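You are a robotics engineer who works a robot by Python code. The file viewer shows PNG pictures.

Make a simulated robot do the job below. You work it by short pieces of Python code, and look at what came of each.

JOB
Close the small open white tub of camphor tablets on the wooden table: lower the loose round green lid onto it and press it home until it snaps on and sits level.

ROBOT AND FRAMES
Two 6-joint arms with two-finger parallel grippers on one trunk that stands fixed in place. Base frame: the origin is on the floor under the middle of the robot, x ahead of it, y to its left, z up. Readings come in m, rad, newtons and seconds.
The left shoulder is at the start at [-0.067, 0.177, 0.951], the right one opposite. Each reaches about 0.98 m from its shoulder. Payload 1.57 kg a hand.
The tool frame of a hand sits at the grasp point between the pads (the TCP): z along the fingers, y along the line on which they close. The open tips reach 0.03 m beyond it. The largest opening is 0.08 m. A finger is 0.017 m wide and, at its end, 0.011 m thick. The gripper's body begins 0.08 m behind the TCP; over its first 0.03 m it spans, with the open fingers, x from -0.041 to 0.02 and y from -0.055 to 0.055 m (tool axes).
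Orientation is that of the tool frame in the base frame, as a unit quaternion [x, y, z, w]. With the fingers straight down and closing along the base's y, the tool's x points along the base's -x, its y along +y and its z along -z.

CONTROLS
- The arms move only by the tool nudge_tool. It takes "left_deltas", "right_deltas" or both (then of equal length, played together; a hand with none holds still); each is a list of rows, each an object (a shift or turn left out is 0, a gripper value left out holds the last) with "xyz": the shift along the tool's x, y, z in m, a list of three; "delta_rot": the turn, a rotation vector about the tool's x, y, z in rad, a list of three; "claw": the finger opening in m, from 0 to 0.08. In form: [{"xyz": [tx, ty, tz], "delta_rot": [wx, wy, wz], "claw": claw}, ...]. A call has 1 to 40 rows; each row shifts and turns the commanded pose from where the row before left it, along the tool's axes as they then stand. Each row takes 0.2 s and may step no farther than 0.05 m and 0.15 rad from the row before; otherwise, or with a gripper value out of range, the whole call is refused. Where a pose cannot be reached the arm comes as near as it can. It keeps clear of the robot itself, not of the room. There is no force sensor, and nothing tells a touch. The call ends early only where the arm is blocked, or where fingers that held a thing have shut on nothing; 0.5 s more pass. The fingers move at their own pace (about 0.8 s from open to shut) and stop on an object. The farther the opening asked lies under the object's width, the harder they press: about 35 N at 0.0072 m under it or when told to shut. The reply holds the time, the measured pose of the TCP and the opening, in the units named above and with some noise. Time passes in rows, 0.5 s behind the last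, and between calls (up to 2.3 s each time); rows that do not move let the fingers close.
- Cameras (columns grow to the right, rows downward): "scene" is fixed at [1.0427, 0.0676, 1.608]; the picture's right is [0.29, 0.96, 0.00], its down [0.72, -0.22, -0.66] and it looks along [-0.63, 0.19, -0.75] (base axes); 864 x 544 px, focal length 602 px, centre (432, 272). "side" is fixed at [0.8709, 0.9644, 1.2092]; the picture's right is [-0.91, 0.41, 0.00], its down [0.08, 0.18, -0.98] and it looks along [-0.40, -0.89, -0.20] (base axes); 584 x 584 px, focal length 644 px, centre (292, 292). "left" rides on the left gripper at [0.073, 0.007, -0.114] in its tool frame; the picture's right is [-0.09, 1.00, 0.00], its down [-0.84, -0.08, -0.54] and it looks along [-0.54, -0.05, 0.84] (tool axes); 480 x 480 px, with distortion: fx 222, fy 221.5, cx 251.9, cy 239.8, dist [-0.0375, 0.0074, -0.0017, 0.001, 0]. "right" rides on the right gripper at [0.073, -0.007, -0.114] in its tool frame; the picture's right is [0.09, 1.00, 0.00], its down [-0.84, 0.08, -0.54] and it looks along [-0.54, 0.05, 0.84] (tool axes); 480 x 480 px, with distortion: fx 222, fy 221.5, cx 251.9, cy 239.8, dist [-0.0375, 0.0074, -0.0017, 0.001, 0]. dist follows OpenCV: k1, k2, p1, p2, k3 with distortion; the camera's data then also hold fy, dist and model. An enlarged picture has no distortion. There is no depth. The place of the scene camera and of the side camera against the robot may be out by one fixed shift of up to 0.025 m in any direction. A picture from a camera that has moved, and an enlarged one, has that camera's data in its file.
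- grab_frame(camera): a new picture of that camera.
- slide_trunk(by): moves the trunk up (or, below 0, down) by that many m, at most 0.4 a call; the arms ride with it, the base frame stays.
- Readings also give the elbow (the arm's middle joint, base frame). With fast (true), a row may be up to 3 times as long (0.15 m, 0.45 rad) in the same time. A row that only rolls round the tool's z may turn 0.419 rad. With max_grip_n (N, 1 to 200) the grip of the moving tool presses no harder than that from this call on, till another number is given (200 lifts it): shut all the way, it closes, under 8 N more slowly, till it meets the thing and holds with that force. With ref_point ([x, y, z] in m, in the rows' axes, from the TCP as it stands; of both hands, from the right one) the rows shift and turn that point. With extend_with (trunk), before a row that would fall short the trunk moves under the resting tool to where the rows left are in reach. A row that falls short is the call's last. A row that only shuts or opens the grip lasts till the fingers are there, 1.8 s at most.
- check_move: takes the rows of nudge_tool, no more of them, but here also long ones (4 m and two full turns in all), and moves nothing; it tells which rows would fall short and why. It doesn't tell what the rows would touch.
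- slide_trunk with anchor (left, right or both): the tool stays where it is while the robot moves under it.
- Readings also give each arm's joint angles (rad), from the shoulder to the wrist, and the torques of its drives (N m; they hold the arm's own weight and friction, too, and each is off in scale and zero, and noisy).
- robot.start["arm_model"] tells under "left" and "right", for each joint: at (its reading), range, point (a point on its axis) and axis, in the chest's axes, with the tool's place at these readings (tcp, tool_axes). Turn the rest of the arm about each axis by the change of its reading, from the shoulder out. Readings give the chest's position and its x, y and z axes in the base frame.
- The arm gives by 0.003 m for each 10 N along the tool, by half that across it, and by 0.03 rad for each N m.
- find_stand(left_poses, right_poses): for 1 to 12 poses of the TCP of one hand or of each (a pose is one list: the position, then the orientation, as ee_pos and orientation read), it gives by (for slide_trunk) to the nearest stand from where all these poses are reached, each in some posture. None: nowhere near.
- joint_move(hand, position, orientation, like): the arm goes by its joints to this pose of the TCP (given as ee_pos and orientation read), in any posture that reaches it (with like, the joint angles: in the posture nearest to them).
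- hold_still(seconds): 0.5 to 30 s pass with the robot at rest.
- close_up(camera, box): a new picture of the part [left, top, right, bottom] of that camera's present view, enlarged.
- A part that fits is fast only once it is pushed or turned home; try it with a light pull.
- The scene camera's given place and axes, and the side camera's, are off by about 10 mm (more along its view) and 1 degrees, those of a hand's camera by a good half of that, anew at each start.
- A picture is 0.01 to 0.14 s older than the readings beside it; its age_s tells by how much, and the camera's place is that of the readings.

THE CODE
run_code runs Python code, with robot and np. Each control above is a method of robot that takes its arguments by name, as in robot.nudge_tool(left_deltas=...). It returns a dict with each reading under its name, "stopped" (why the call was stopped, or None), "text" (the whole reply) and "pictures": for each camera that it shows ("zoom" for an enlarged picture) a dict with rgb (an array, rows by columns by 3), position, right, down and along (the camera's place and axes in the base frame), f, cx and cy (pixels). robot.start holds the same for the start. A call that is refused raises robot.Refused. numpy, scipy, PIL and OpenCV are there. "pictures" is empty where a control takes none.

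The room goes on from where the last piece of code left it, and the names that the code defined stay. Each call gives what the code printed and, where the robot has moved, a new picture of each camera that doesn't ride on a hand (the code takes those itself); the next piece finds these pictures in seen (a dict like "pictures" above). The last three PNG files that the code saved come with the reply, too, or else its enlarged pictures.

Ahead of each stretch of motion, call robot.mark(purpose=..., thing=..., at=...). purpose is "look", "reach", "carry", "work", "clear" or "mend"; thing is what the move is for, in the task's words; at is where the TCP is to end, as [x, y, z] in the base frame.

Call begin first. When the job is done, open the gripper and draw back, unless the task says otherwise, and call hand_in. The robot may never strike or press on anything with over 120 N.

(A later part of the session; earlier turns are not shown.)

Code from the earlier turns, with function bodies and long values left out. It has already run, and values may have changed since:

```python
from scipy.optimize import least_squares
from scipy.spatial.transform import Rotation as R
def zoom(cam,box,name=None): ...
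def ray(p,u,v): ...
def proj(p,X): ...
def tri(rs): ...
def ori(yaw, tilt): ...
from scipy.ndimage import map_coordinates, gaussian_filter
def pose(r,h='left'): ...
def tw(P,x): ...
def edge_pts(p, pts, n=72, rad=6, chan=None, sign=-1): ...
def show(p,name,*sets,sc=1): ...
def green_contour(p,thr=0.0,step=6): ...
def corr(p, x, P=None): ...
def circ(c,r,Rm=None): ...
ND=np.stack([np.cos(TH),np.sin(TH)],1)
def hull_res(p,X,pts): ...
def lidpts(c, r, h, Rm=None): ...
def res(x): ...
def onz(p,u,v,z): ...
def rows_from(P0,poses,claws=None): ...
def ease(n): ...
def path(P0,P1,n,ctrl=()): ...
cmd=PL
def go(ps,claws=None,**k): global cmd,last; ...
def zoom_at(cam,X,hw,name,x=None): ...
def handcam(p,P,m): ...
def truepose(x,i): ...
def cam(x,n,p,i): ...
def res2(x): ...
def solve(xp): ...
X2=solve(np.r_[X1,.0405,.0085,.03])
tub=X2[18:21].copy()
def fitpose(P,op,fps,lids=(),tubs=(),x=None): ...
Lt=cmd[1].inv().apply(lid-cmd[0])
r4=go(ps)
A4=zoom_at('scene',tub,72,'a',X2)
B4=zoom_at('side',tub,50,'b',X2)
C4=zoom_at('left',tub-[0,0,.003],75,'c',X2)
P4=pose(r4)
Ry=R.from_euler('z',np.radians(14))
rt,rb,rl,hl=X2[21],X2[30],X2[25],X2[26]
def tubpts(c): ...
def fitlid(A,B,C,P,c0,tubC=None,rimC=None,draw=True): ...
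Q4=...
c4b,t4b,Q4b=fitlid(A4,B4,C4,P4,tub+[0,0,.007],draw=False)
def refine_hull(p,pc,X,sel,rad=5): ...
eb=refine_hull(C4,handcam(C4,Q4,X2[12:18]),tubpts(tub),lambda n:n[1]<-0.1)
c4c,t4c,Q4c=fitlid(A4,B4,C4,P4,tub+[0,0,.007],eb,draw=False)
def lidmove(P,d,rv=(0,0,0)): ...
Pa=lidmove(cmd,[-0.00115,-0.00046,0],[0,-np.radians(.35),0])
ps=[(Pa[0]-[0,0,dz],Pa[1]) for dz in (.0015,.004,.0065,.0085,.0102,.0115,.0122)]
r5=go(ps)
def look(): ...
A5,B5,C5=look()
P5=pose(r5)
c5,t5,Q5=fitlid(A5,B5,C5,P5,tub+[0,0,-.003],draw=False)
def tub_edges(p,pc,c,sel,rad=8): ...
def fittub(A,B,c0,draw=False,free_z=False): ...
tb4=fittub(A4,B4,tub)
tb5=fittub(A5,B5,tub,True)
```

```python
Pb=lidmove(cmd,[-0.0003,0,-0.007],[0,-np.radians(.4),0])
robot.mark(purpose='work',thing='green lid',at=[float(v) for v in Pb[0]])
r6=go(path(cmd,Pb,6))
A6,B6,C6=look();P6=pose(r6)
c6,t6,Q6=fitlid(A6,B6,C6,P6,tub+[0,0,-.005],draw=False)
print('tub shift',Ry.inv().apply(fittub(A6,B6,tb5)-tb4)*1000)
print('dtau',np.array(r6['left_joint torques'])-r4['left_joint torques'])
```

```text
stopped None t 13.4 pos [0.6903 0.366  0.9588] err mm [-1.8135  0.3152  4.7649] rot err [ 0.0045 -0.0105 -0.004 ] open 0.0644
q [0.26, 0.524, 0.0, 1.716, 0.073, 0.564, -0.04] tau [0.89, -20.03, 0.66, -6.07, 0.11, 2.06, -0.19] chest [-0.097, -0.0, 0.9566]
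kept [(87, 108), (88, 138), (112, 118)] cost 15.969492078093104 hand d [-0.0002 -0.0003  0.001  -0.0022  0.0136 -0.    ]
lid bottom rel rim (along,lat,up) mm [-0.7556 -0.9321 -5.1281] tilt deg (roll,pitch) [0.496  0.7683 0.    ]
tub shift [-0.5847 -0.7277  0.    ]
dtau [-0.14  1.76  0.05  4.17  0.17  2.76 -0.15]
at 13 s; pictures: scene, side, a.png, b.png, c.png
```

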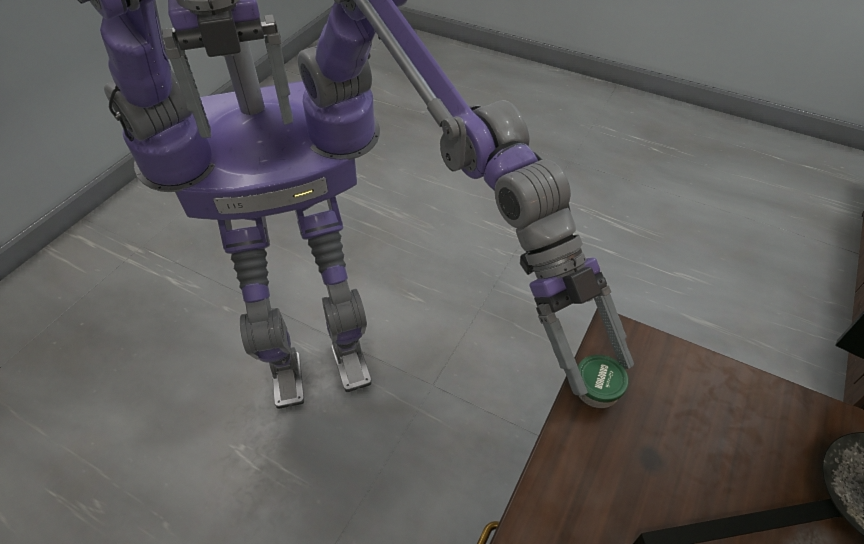

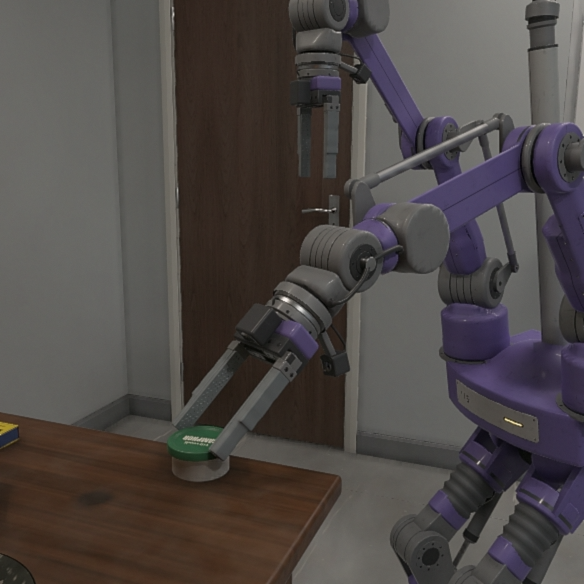

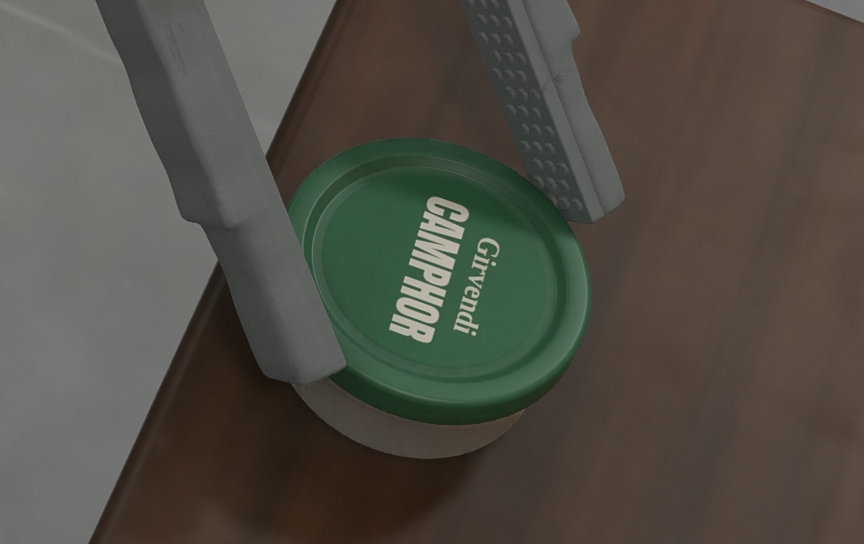

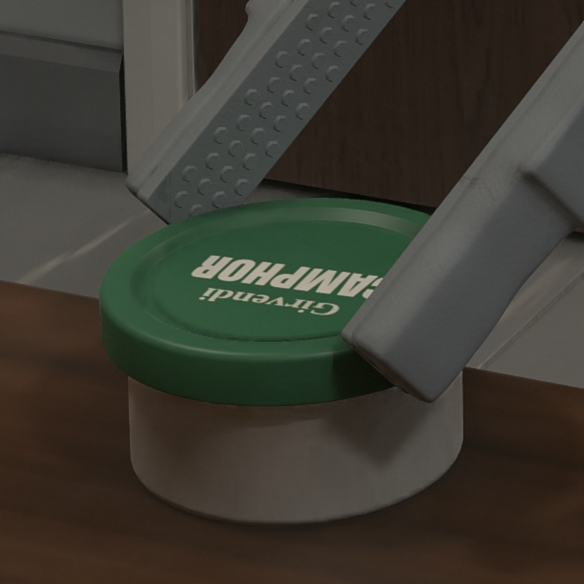

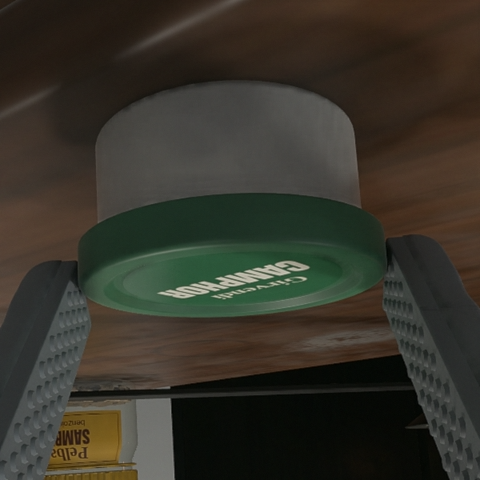

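```python
Pc=lidmove(cmd,[0.0015,0,-0.007],[0,np.radians(.2),0])
robot.mark(purpose='work',thing='green lid',at=[float(v) for v in Pc[0]])
r7=go(path(cmd,Pc,6))
A7,B7,C7=look();P7=pose(r7)
c7,t7,Q7=fitlid(A7,B7,C7,P7,tub+[0,0,-.006],draw=False)
print('tub shift',Ry.inv().apply(fittub(A7,B7,tb5)-tb4)*1000,Ry.inv().apply(fittub(A7,B7,tb5,free_z=True)-fittub(A4,B4,tub,free_z=True))*1000)
print('dtau',np.array(r7['left_joint torques'])-r4['left_joint torques'])
```

```text
stopped None t 14.6 pos [0.69   0.3657 0.9585] err mm [-3.6619 -0.3709 11.4092] rot err [ 0.0042 -0.0257 -0.0029] open 0.0644
q [0.26, 0.524, 0.0, 1.726, 0.079, 0.555, -0.042] tau [-0.32, -15.8, 0.64, -0.68, -0.07, 5.4, -0.18] chest [-0.0977, -0.0025, 0.9552]
kept [(86, 107), (86, 138), (109, 121)] cost 15.560618413770413 hand d [-0.0007 -0.0003  0.0005 -0.0029  0.0098 -0.    ]
lid bottom rel rim (along,lat,up) mm [-1.4942 -1.0958 -5.628 ] tilt deg (roll,pitch) [0.2229 0.0135 0.    ]
tub shift [-1.1141 -0.6444  0.    ] [-1.4454 -1.1066 -0.4631]
dtau [-1.35  5.99  0.03  9.56 -0.01  6.1  -0.14]
at 15 s; pictures: scene, side, a.png, b.png, c.png
```

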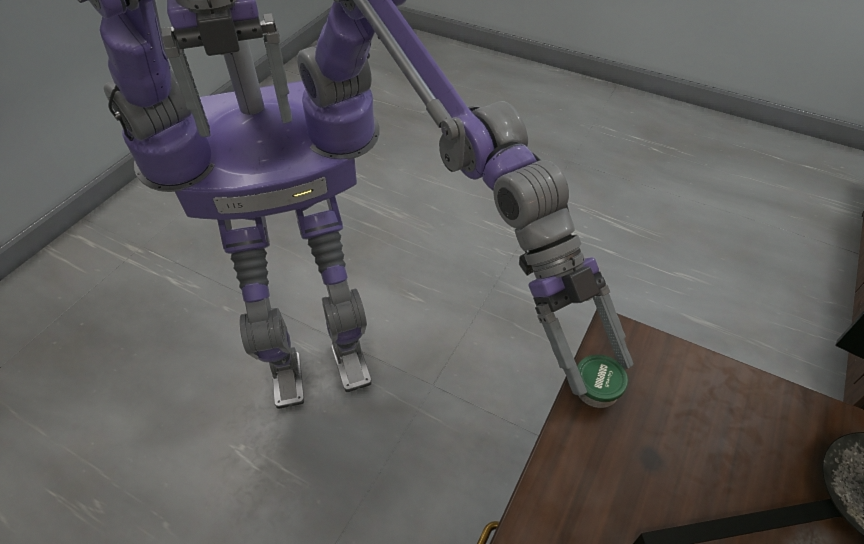

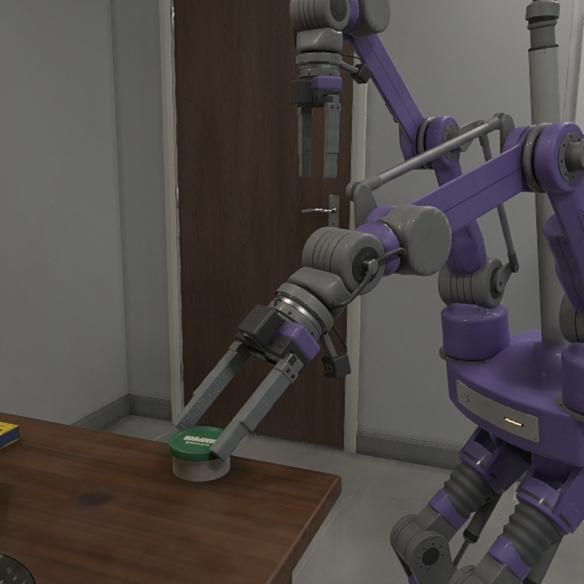

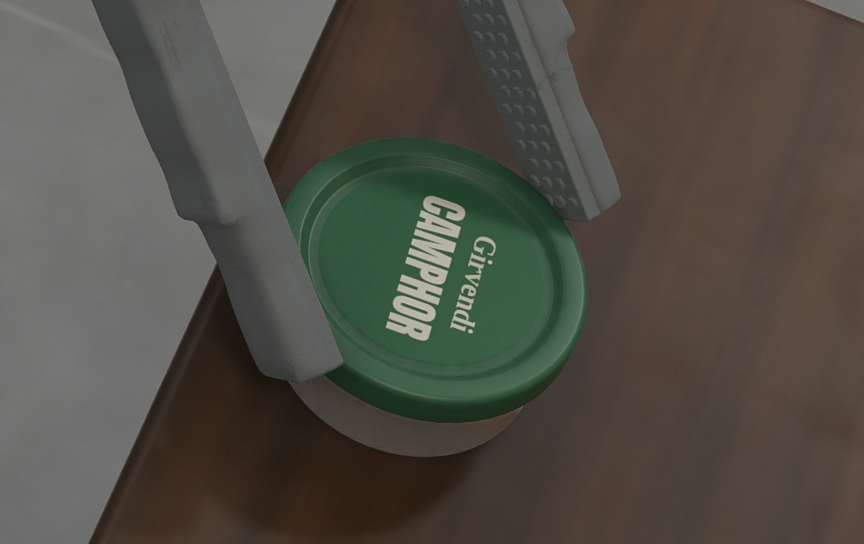

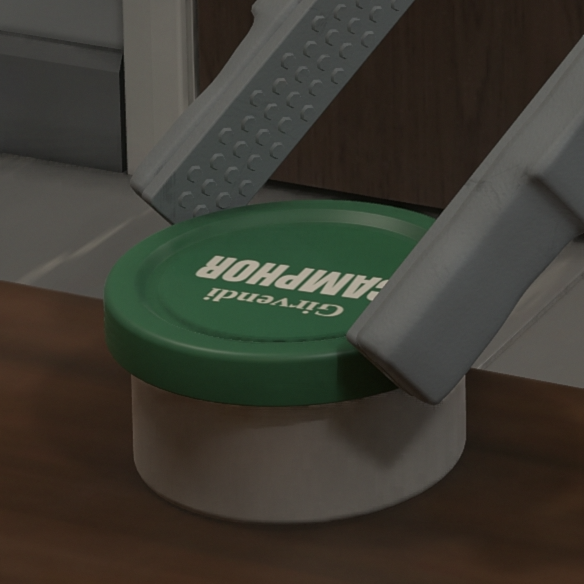

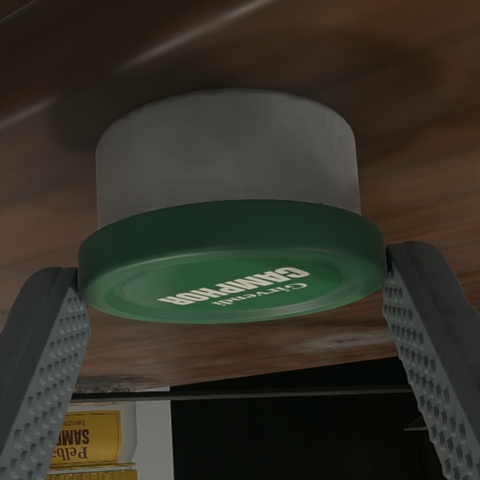

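```python
Pd=lidmove(cmd,[0.0013,0.0002,-0.004],[0,np.radians(.45),0])
robot.mark(purpose='work',thing='green lid',at=[float(v) for v in Pd[0]])
r8=go(path(cmd,Pd,4))
A8,B8,C8=look();P8=pose(r8)
c8,t8,Q8=fitlid(A8,B8,C8,P8,tub+[0,0,-.006],draw=False)
print('tub shift',Ry.inv().apply(fittub(A8,B8,tb5,free_z=True)-fittub(A4,B4,tub,free_z=True))*1000)
print('dtau',np.array(r8['left_joint torques'])-r4['left_joint torques'])
```

```text
stopped None t 15.6 pos [0.6901 0.3657 0.9582] err mm [-4.9847 -0.9318 14.9851] rot err [ 0.006  -0.0333 -0.0029] open 0.0645
q [0.26, 0.529, 0.0, 1.726, 0.077, 0.557, -0.04] tau [-1.42, -12.63, 0.5, 0.88, 0.04, 6.44, -0.11] chest [-0.0999, -0.0014, 0.9556]
kept [(86, 107), (87, 140), (112, 122)] cost 15.787344557434936 hand d [-0.0008 -0.0002  0.0005 -0.0047  0.0091 -0.    ]
lid bottom rel rim (along,lat,up) mm [-1.6165 -1.0932 -5.7651] tilt deg (roll,pitch) [0.0642 0.3439 0.    ]
tub shift [-1.5903 -1.1264 -0.578 ]
dtau [-2.45  9.16 -0.11 11.12  0.1   7.14 -0.07]
at 16 s; pictures: scene, side, a.png, b.png, c.png
```

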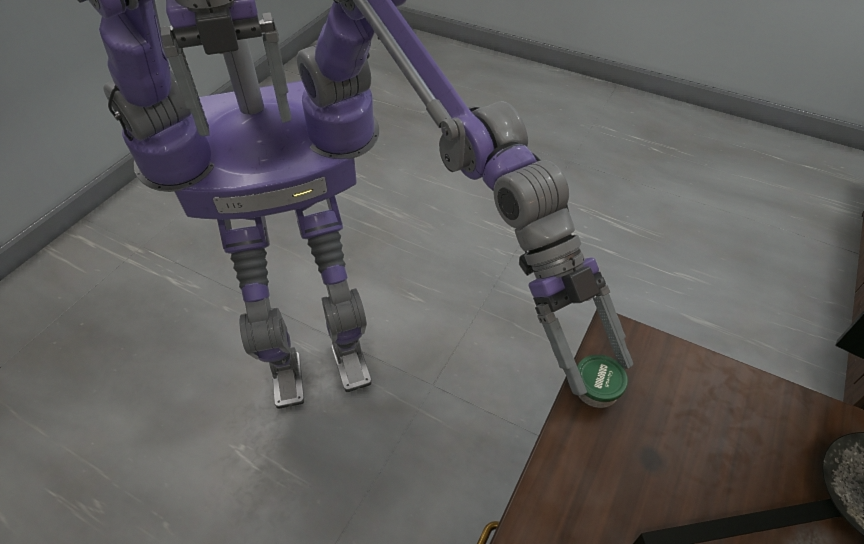

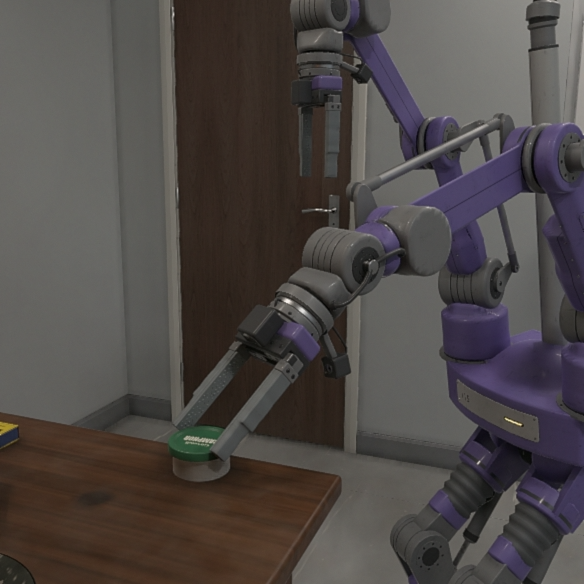

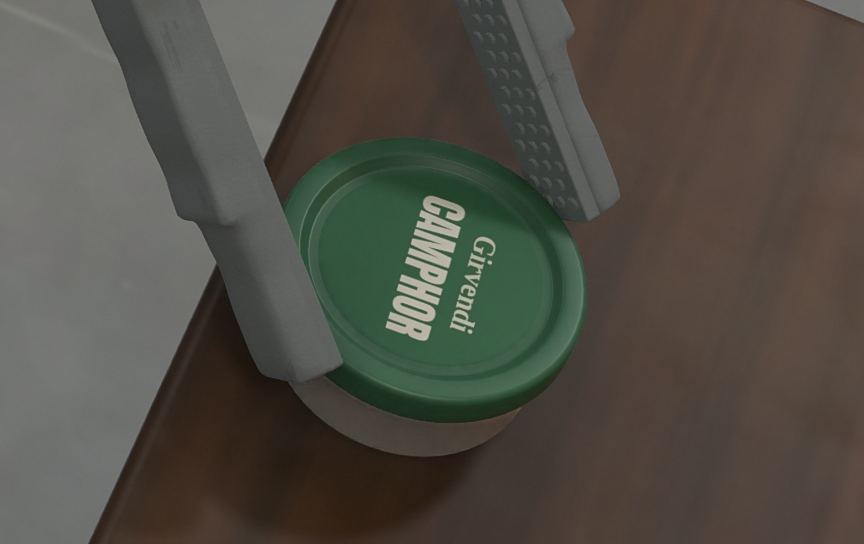

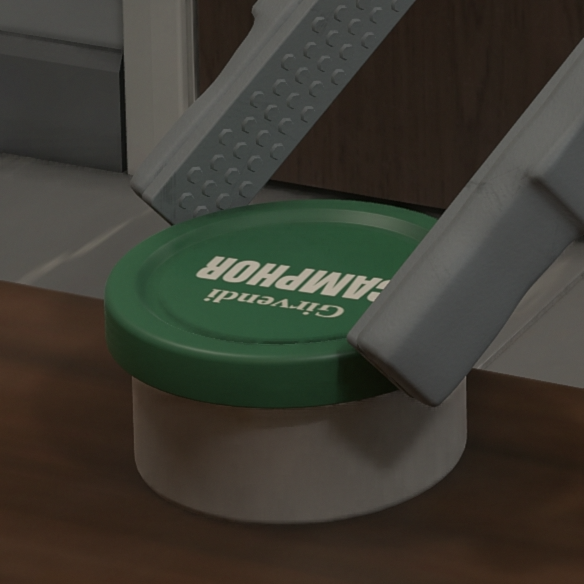

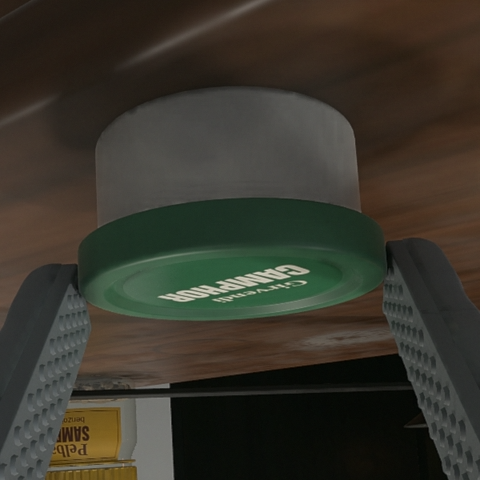

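```python
for Q,t,c in ((Q4b,t4b,c4b),(Q5,t5,c5),(Q6,t6,c6),(Q7,t7,c7),(Q8,t8,c8)):
    n=Q[1].inv().apply(R.from_rotvec(t).apply([0,0,1]));print(np.degrees(np.arctan2(-n[0],-n[2])),Q[1].inv().apply(c-Q[0]))
Prest=lidmove(cmd,[-0.0038,-0.0002,0.0172],[0,-np.radians(.8),0])
Pup=(Prest[0]+[0,0,0.007],Prest[1])
robot.mark(purpose='work',thing='green lid',at=[float(v) for v in Pup[0]])
ps=path(cmd,Pup,9,[Prest[0]])
r9=go(ps)
A9,B9,C9=look();P9=pose(r9)
c9,t9,Q9=fitlid(A9,B9,C9,P9,tub+[0,0,.002],draw=False)
print('tub shift',Ry.inv().apply(fittub(A9,B9,c9+[0,0,.0052],free_z=True)-fittub(A4,B4,tub,free_z=True))*1000)
print('dtau',np.array(r9['left_joint torques'])-r4['left_joint torques'])
```

```text
46.78378665676438 [0.0082 0.     0.0308]
48.676205051235854 [0.0079 0.0001 0.0313]
48.37759342959187 [0.0075 0.0001 0.0321]
48.46270069264335 [0.0076 0.0001 0.0318]
48.80798096250542 [0.0076 0.0001 0.0317]
stopped None t 17.5 pos [0.6917 0.3653 0.9665] err mm [ 0.6264 -0.1255 -0.6931] rot err [-0.005  -0.0008 -0.0008] open 0.0644
q [0.26, 0.513, 0.0, 1.691, 0.077, 0.572, -0.04] tau [1.11, -22.36, 0.32, -9.85, 0.07, -0.79, -0.11] chest [-0.0953, 0.0, 0.9553]
kept [(86, 108), (87, 137), (111, 119)] cost 10.230813792170085 hand d [-0.0016  0.0003 -0.0002 -0.0005  0.001   0.    ]
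lid bottom rel rim (along,lat,up) mm [-1.5394 -1.1614  1.7636] tilt deg (roll,pitch) [-0.1759  0.998   0.    ]
tub shift [-1.7056 -1.2229  6.7189]
dtau [ 0.08 -0.57 -0.29  0.39  0.13 -0.09 -0.07]
at 18 s; pictures: scene, side, a.png, b.png, c.png
```

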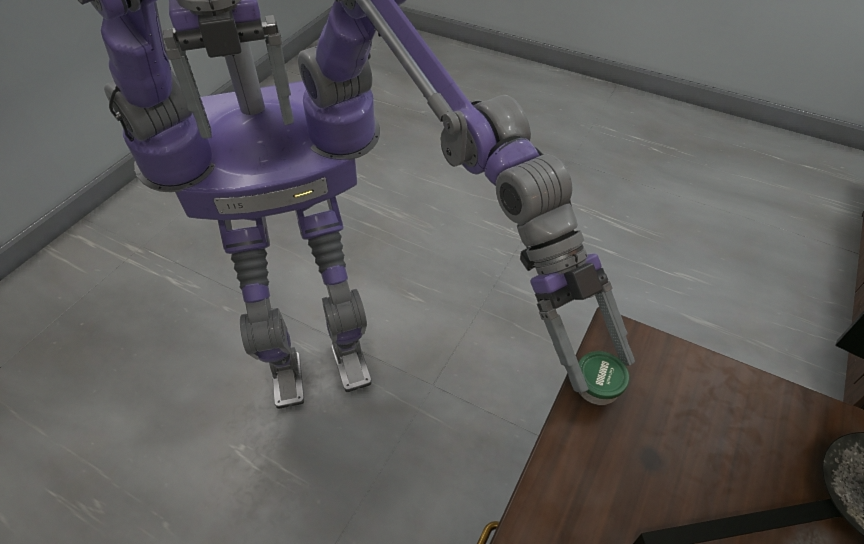

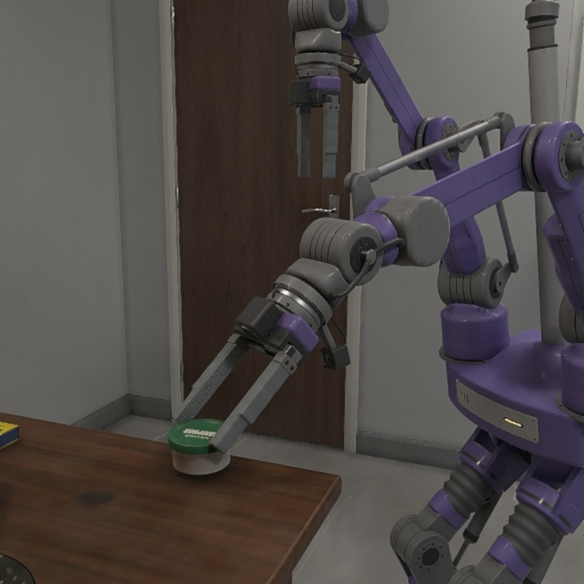

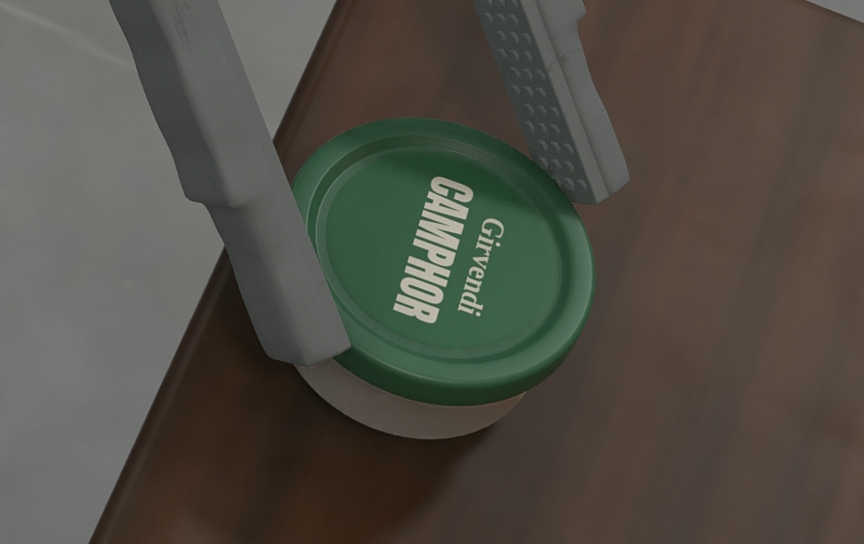

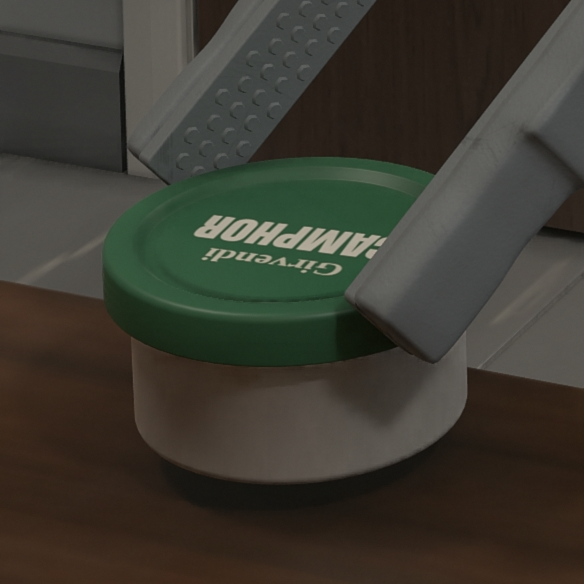

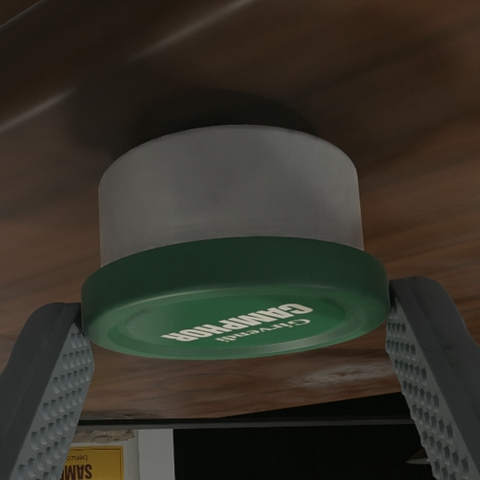

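```python
Pdn=lidmove(cmd,[0.0005,0.0003,-0.0072],[0,-np.radians(.9),0])
robot.mark(purpose='carry',thing='closed tub of camphor tablets',at=[float(v) for v in Pdn[0]])
r10=go(path(cmd,Pdn,5))
A10,B10,C10=look();P10=pose(r10)
c10,t10,Q10=fitlid(A10,B10,C10,P10,tub+[0,0,-.005],draw=False)
print('tub shift',Ry.inv().apply(fittub(A10,B10,c10+[0,0,.0052],free_z=True)-fittub(A4,B4,tub,free_z=True))*1000)
print('dtau',np.array(r10['left_joint torques'])-r4['left_joint torques'])
```

```text
stopped None t 18.7 pos [0.692  0.3665 0.9601] err mm [0.9292 0.766  0.3627] rot err [-0.002   0.0026 -0.003 ] open 0.0644
q [0.26, 0.52, 0.0, 1.714, 0.075, 0.56, -0.038] tau [0.83, -21.76, 0.64, -9.82, -0.07, -0.73, -0.06] chest [-0.0953, 0.0, 0.9553]
kept [(86, 107), (85, 123), (109, 123)] cost 15.322313118395325 hand d [-0.0016  0.0004  0.0002 -0.0015  0.0096  0.    ]
lid bottom rel rim (along,lat,up) mm [-0.3126  0.0607 -4.2254] tilt deg (roll,pitch) [0.0035 0.5728 0.    ]
tub shift [-0.2117  0.0687  0.8747]
dtau [-0.2   0.03  0.03  0.42 -0.01 -0.03 -0.02]
at 19 s; pictures: scene, side, a.png, b.png, c.png
```

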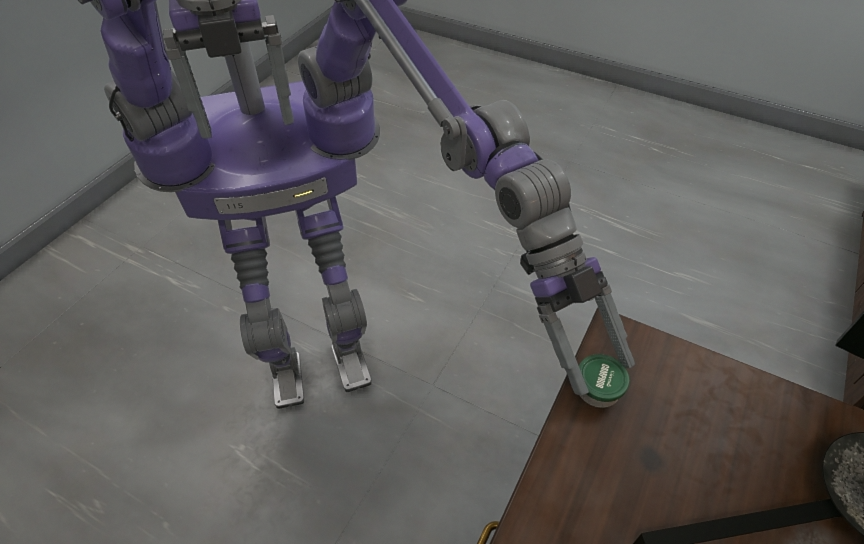

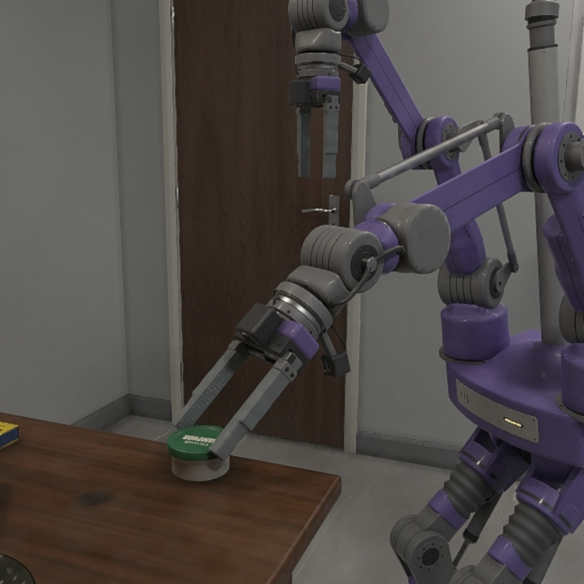

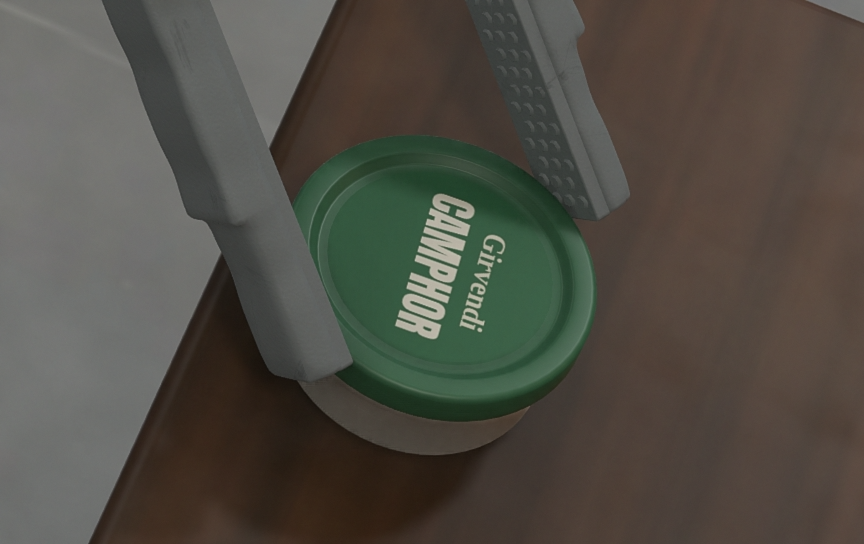

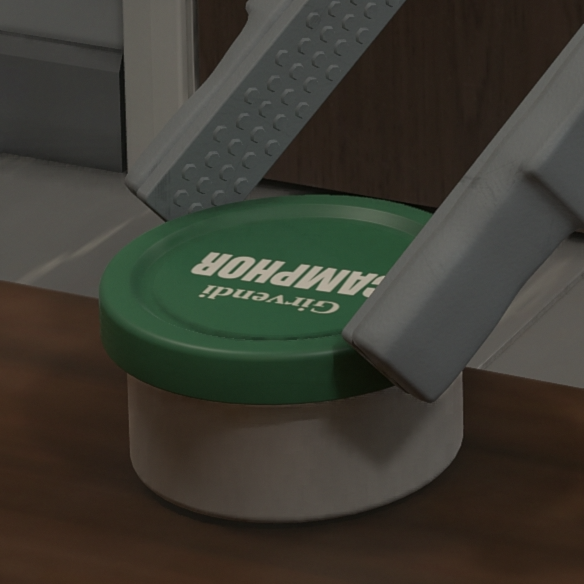

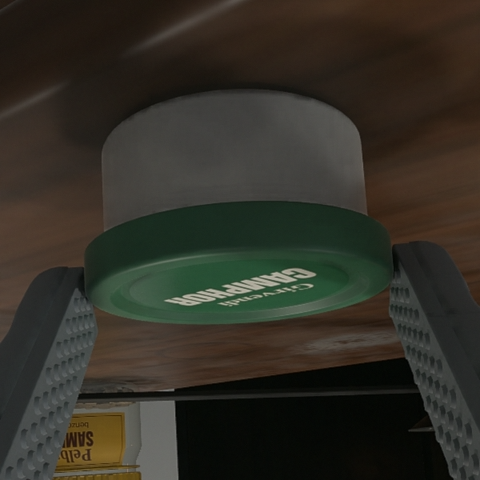

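```python
Pe=lidmove(cmd,[0,0,-0.0012])
Pout=(Pe[0]+Ry.apply([-0.10,0,0.12]),Pe[1])
ps=[Pe,Pe,Pe]+path(Pe,Pout,9,[Pe[0]+Ry.apply([-0.025,0,0.06])])
cl=[None,None,0.08]+[None]*9
print(robot.check_move(left_deltas=rows_from(cmd,ps,cl))['text'])
robot.mark(purpose='clear',thing='closed tub of camphor tablets',at=[float(v) for v in Pout[0]])
r11=go(ps,cl)
A11=zoom_at('scene',tub,72,'a',X2);B11=zoom_at('side',tub,50,'b',X2);C11=zoom_at('left',tub-[0,0,.008],42,'c',X2);P11=pose(r11)
c11,t11,Q11=fitlid(A11,B11,C11,P11,tub+[0,0,-.005],draw=False)
print('tub shift',Ry.inv().apply(fittub(A11,B11,tub,free_z=True)-fittub(A4,B4,tub,free_z=True))*1000)
```

```text
every row is in reach
stopped None t 21.8 pos [0.5942 0.3404 1.0803] err mm [ 0.1588 -1.1418  1.7627] rot err [-0.0002  0.0028 -0.0022] open 0.08
q [0.274, 0.14, 0.0, 1.529, 0.094, 0.56, -0.063] tau [1.09, -15.7, 0.9, -10.47, 0.11, -0.66, -0.08] chest [-0.0954, 0.0, 0.9553]
kept [(107, 107), (115, 116), (127, 127)] cost 14.769218171374721 hand d [-0.0001  0.0015 -0.0017 -0.0012  0.0042  0.0002]
lid bottom rel rim (along,lat,up) mm [-0.1573  0.0011 -5.1168] tilt deg (roll,pitch) [-0.1859  0.2086  0.    ]
tub shift [-0.0855 -0.0452 -0.0035]
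at 22 s; pictures: scene, side, a.png, b.png, c.png
```

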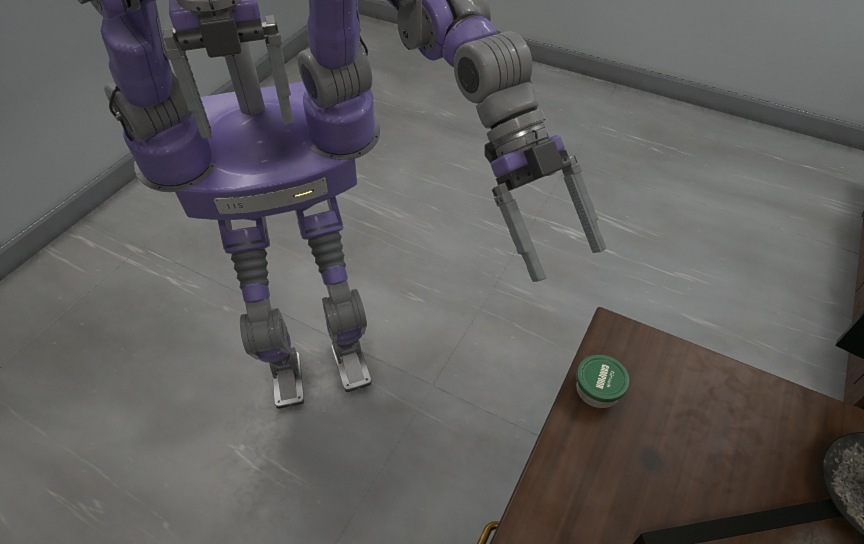

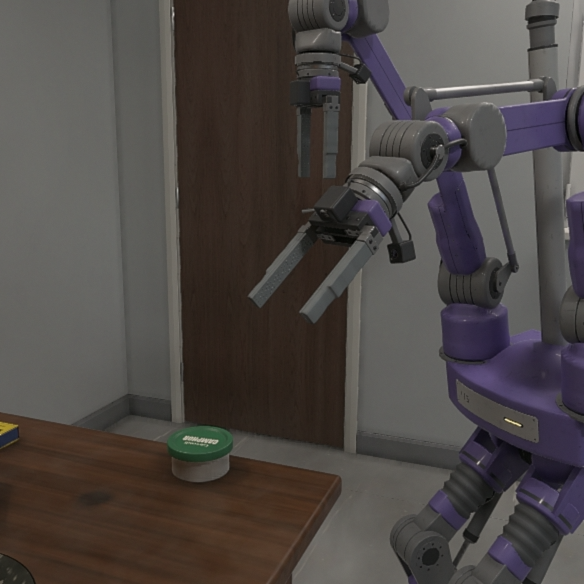

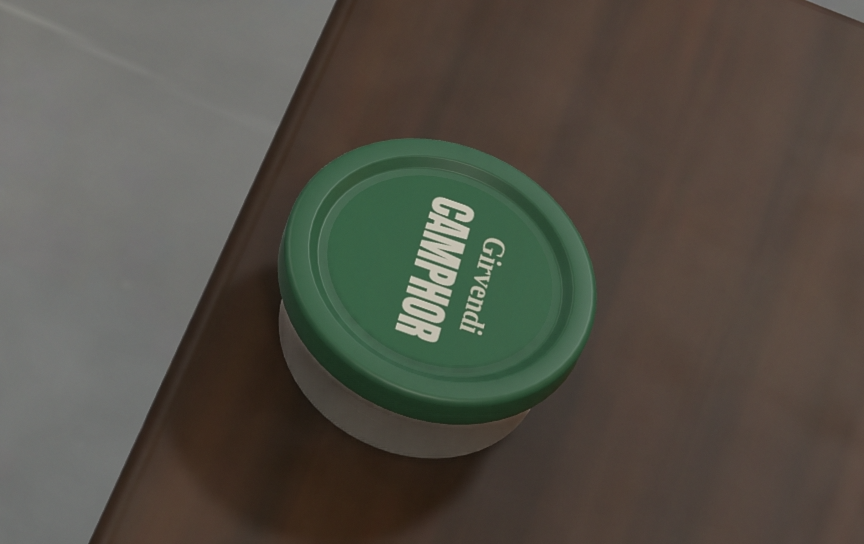

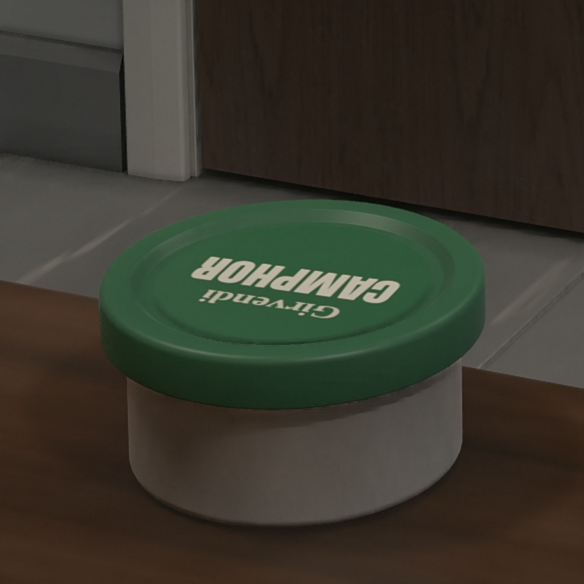

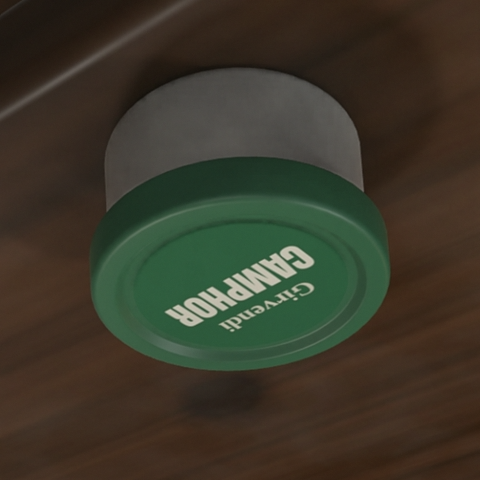

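Request:
hand_in()

```text
Handed in.
```

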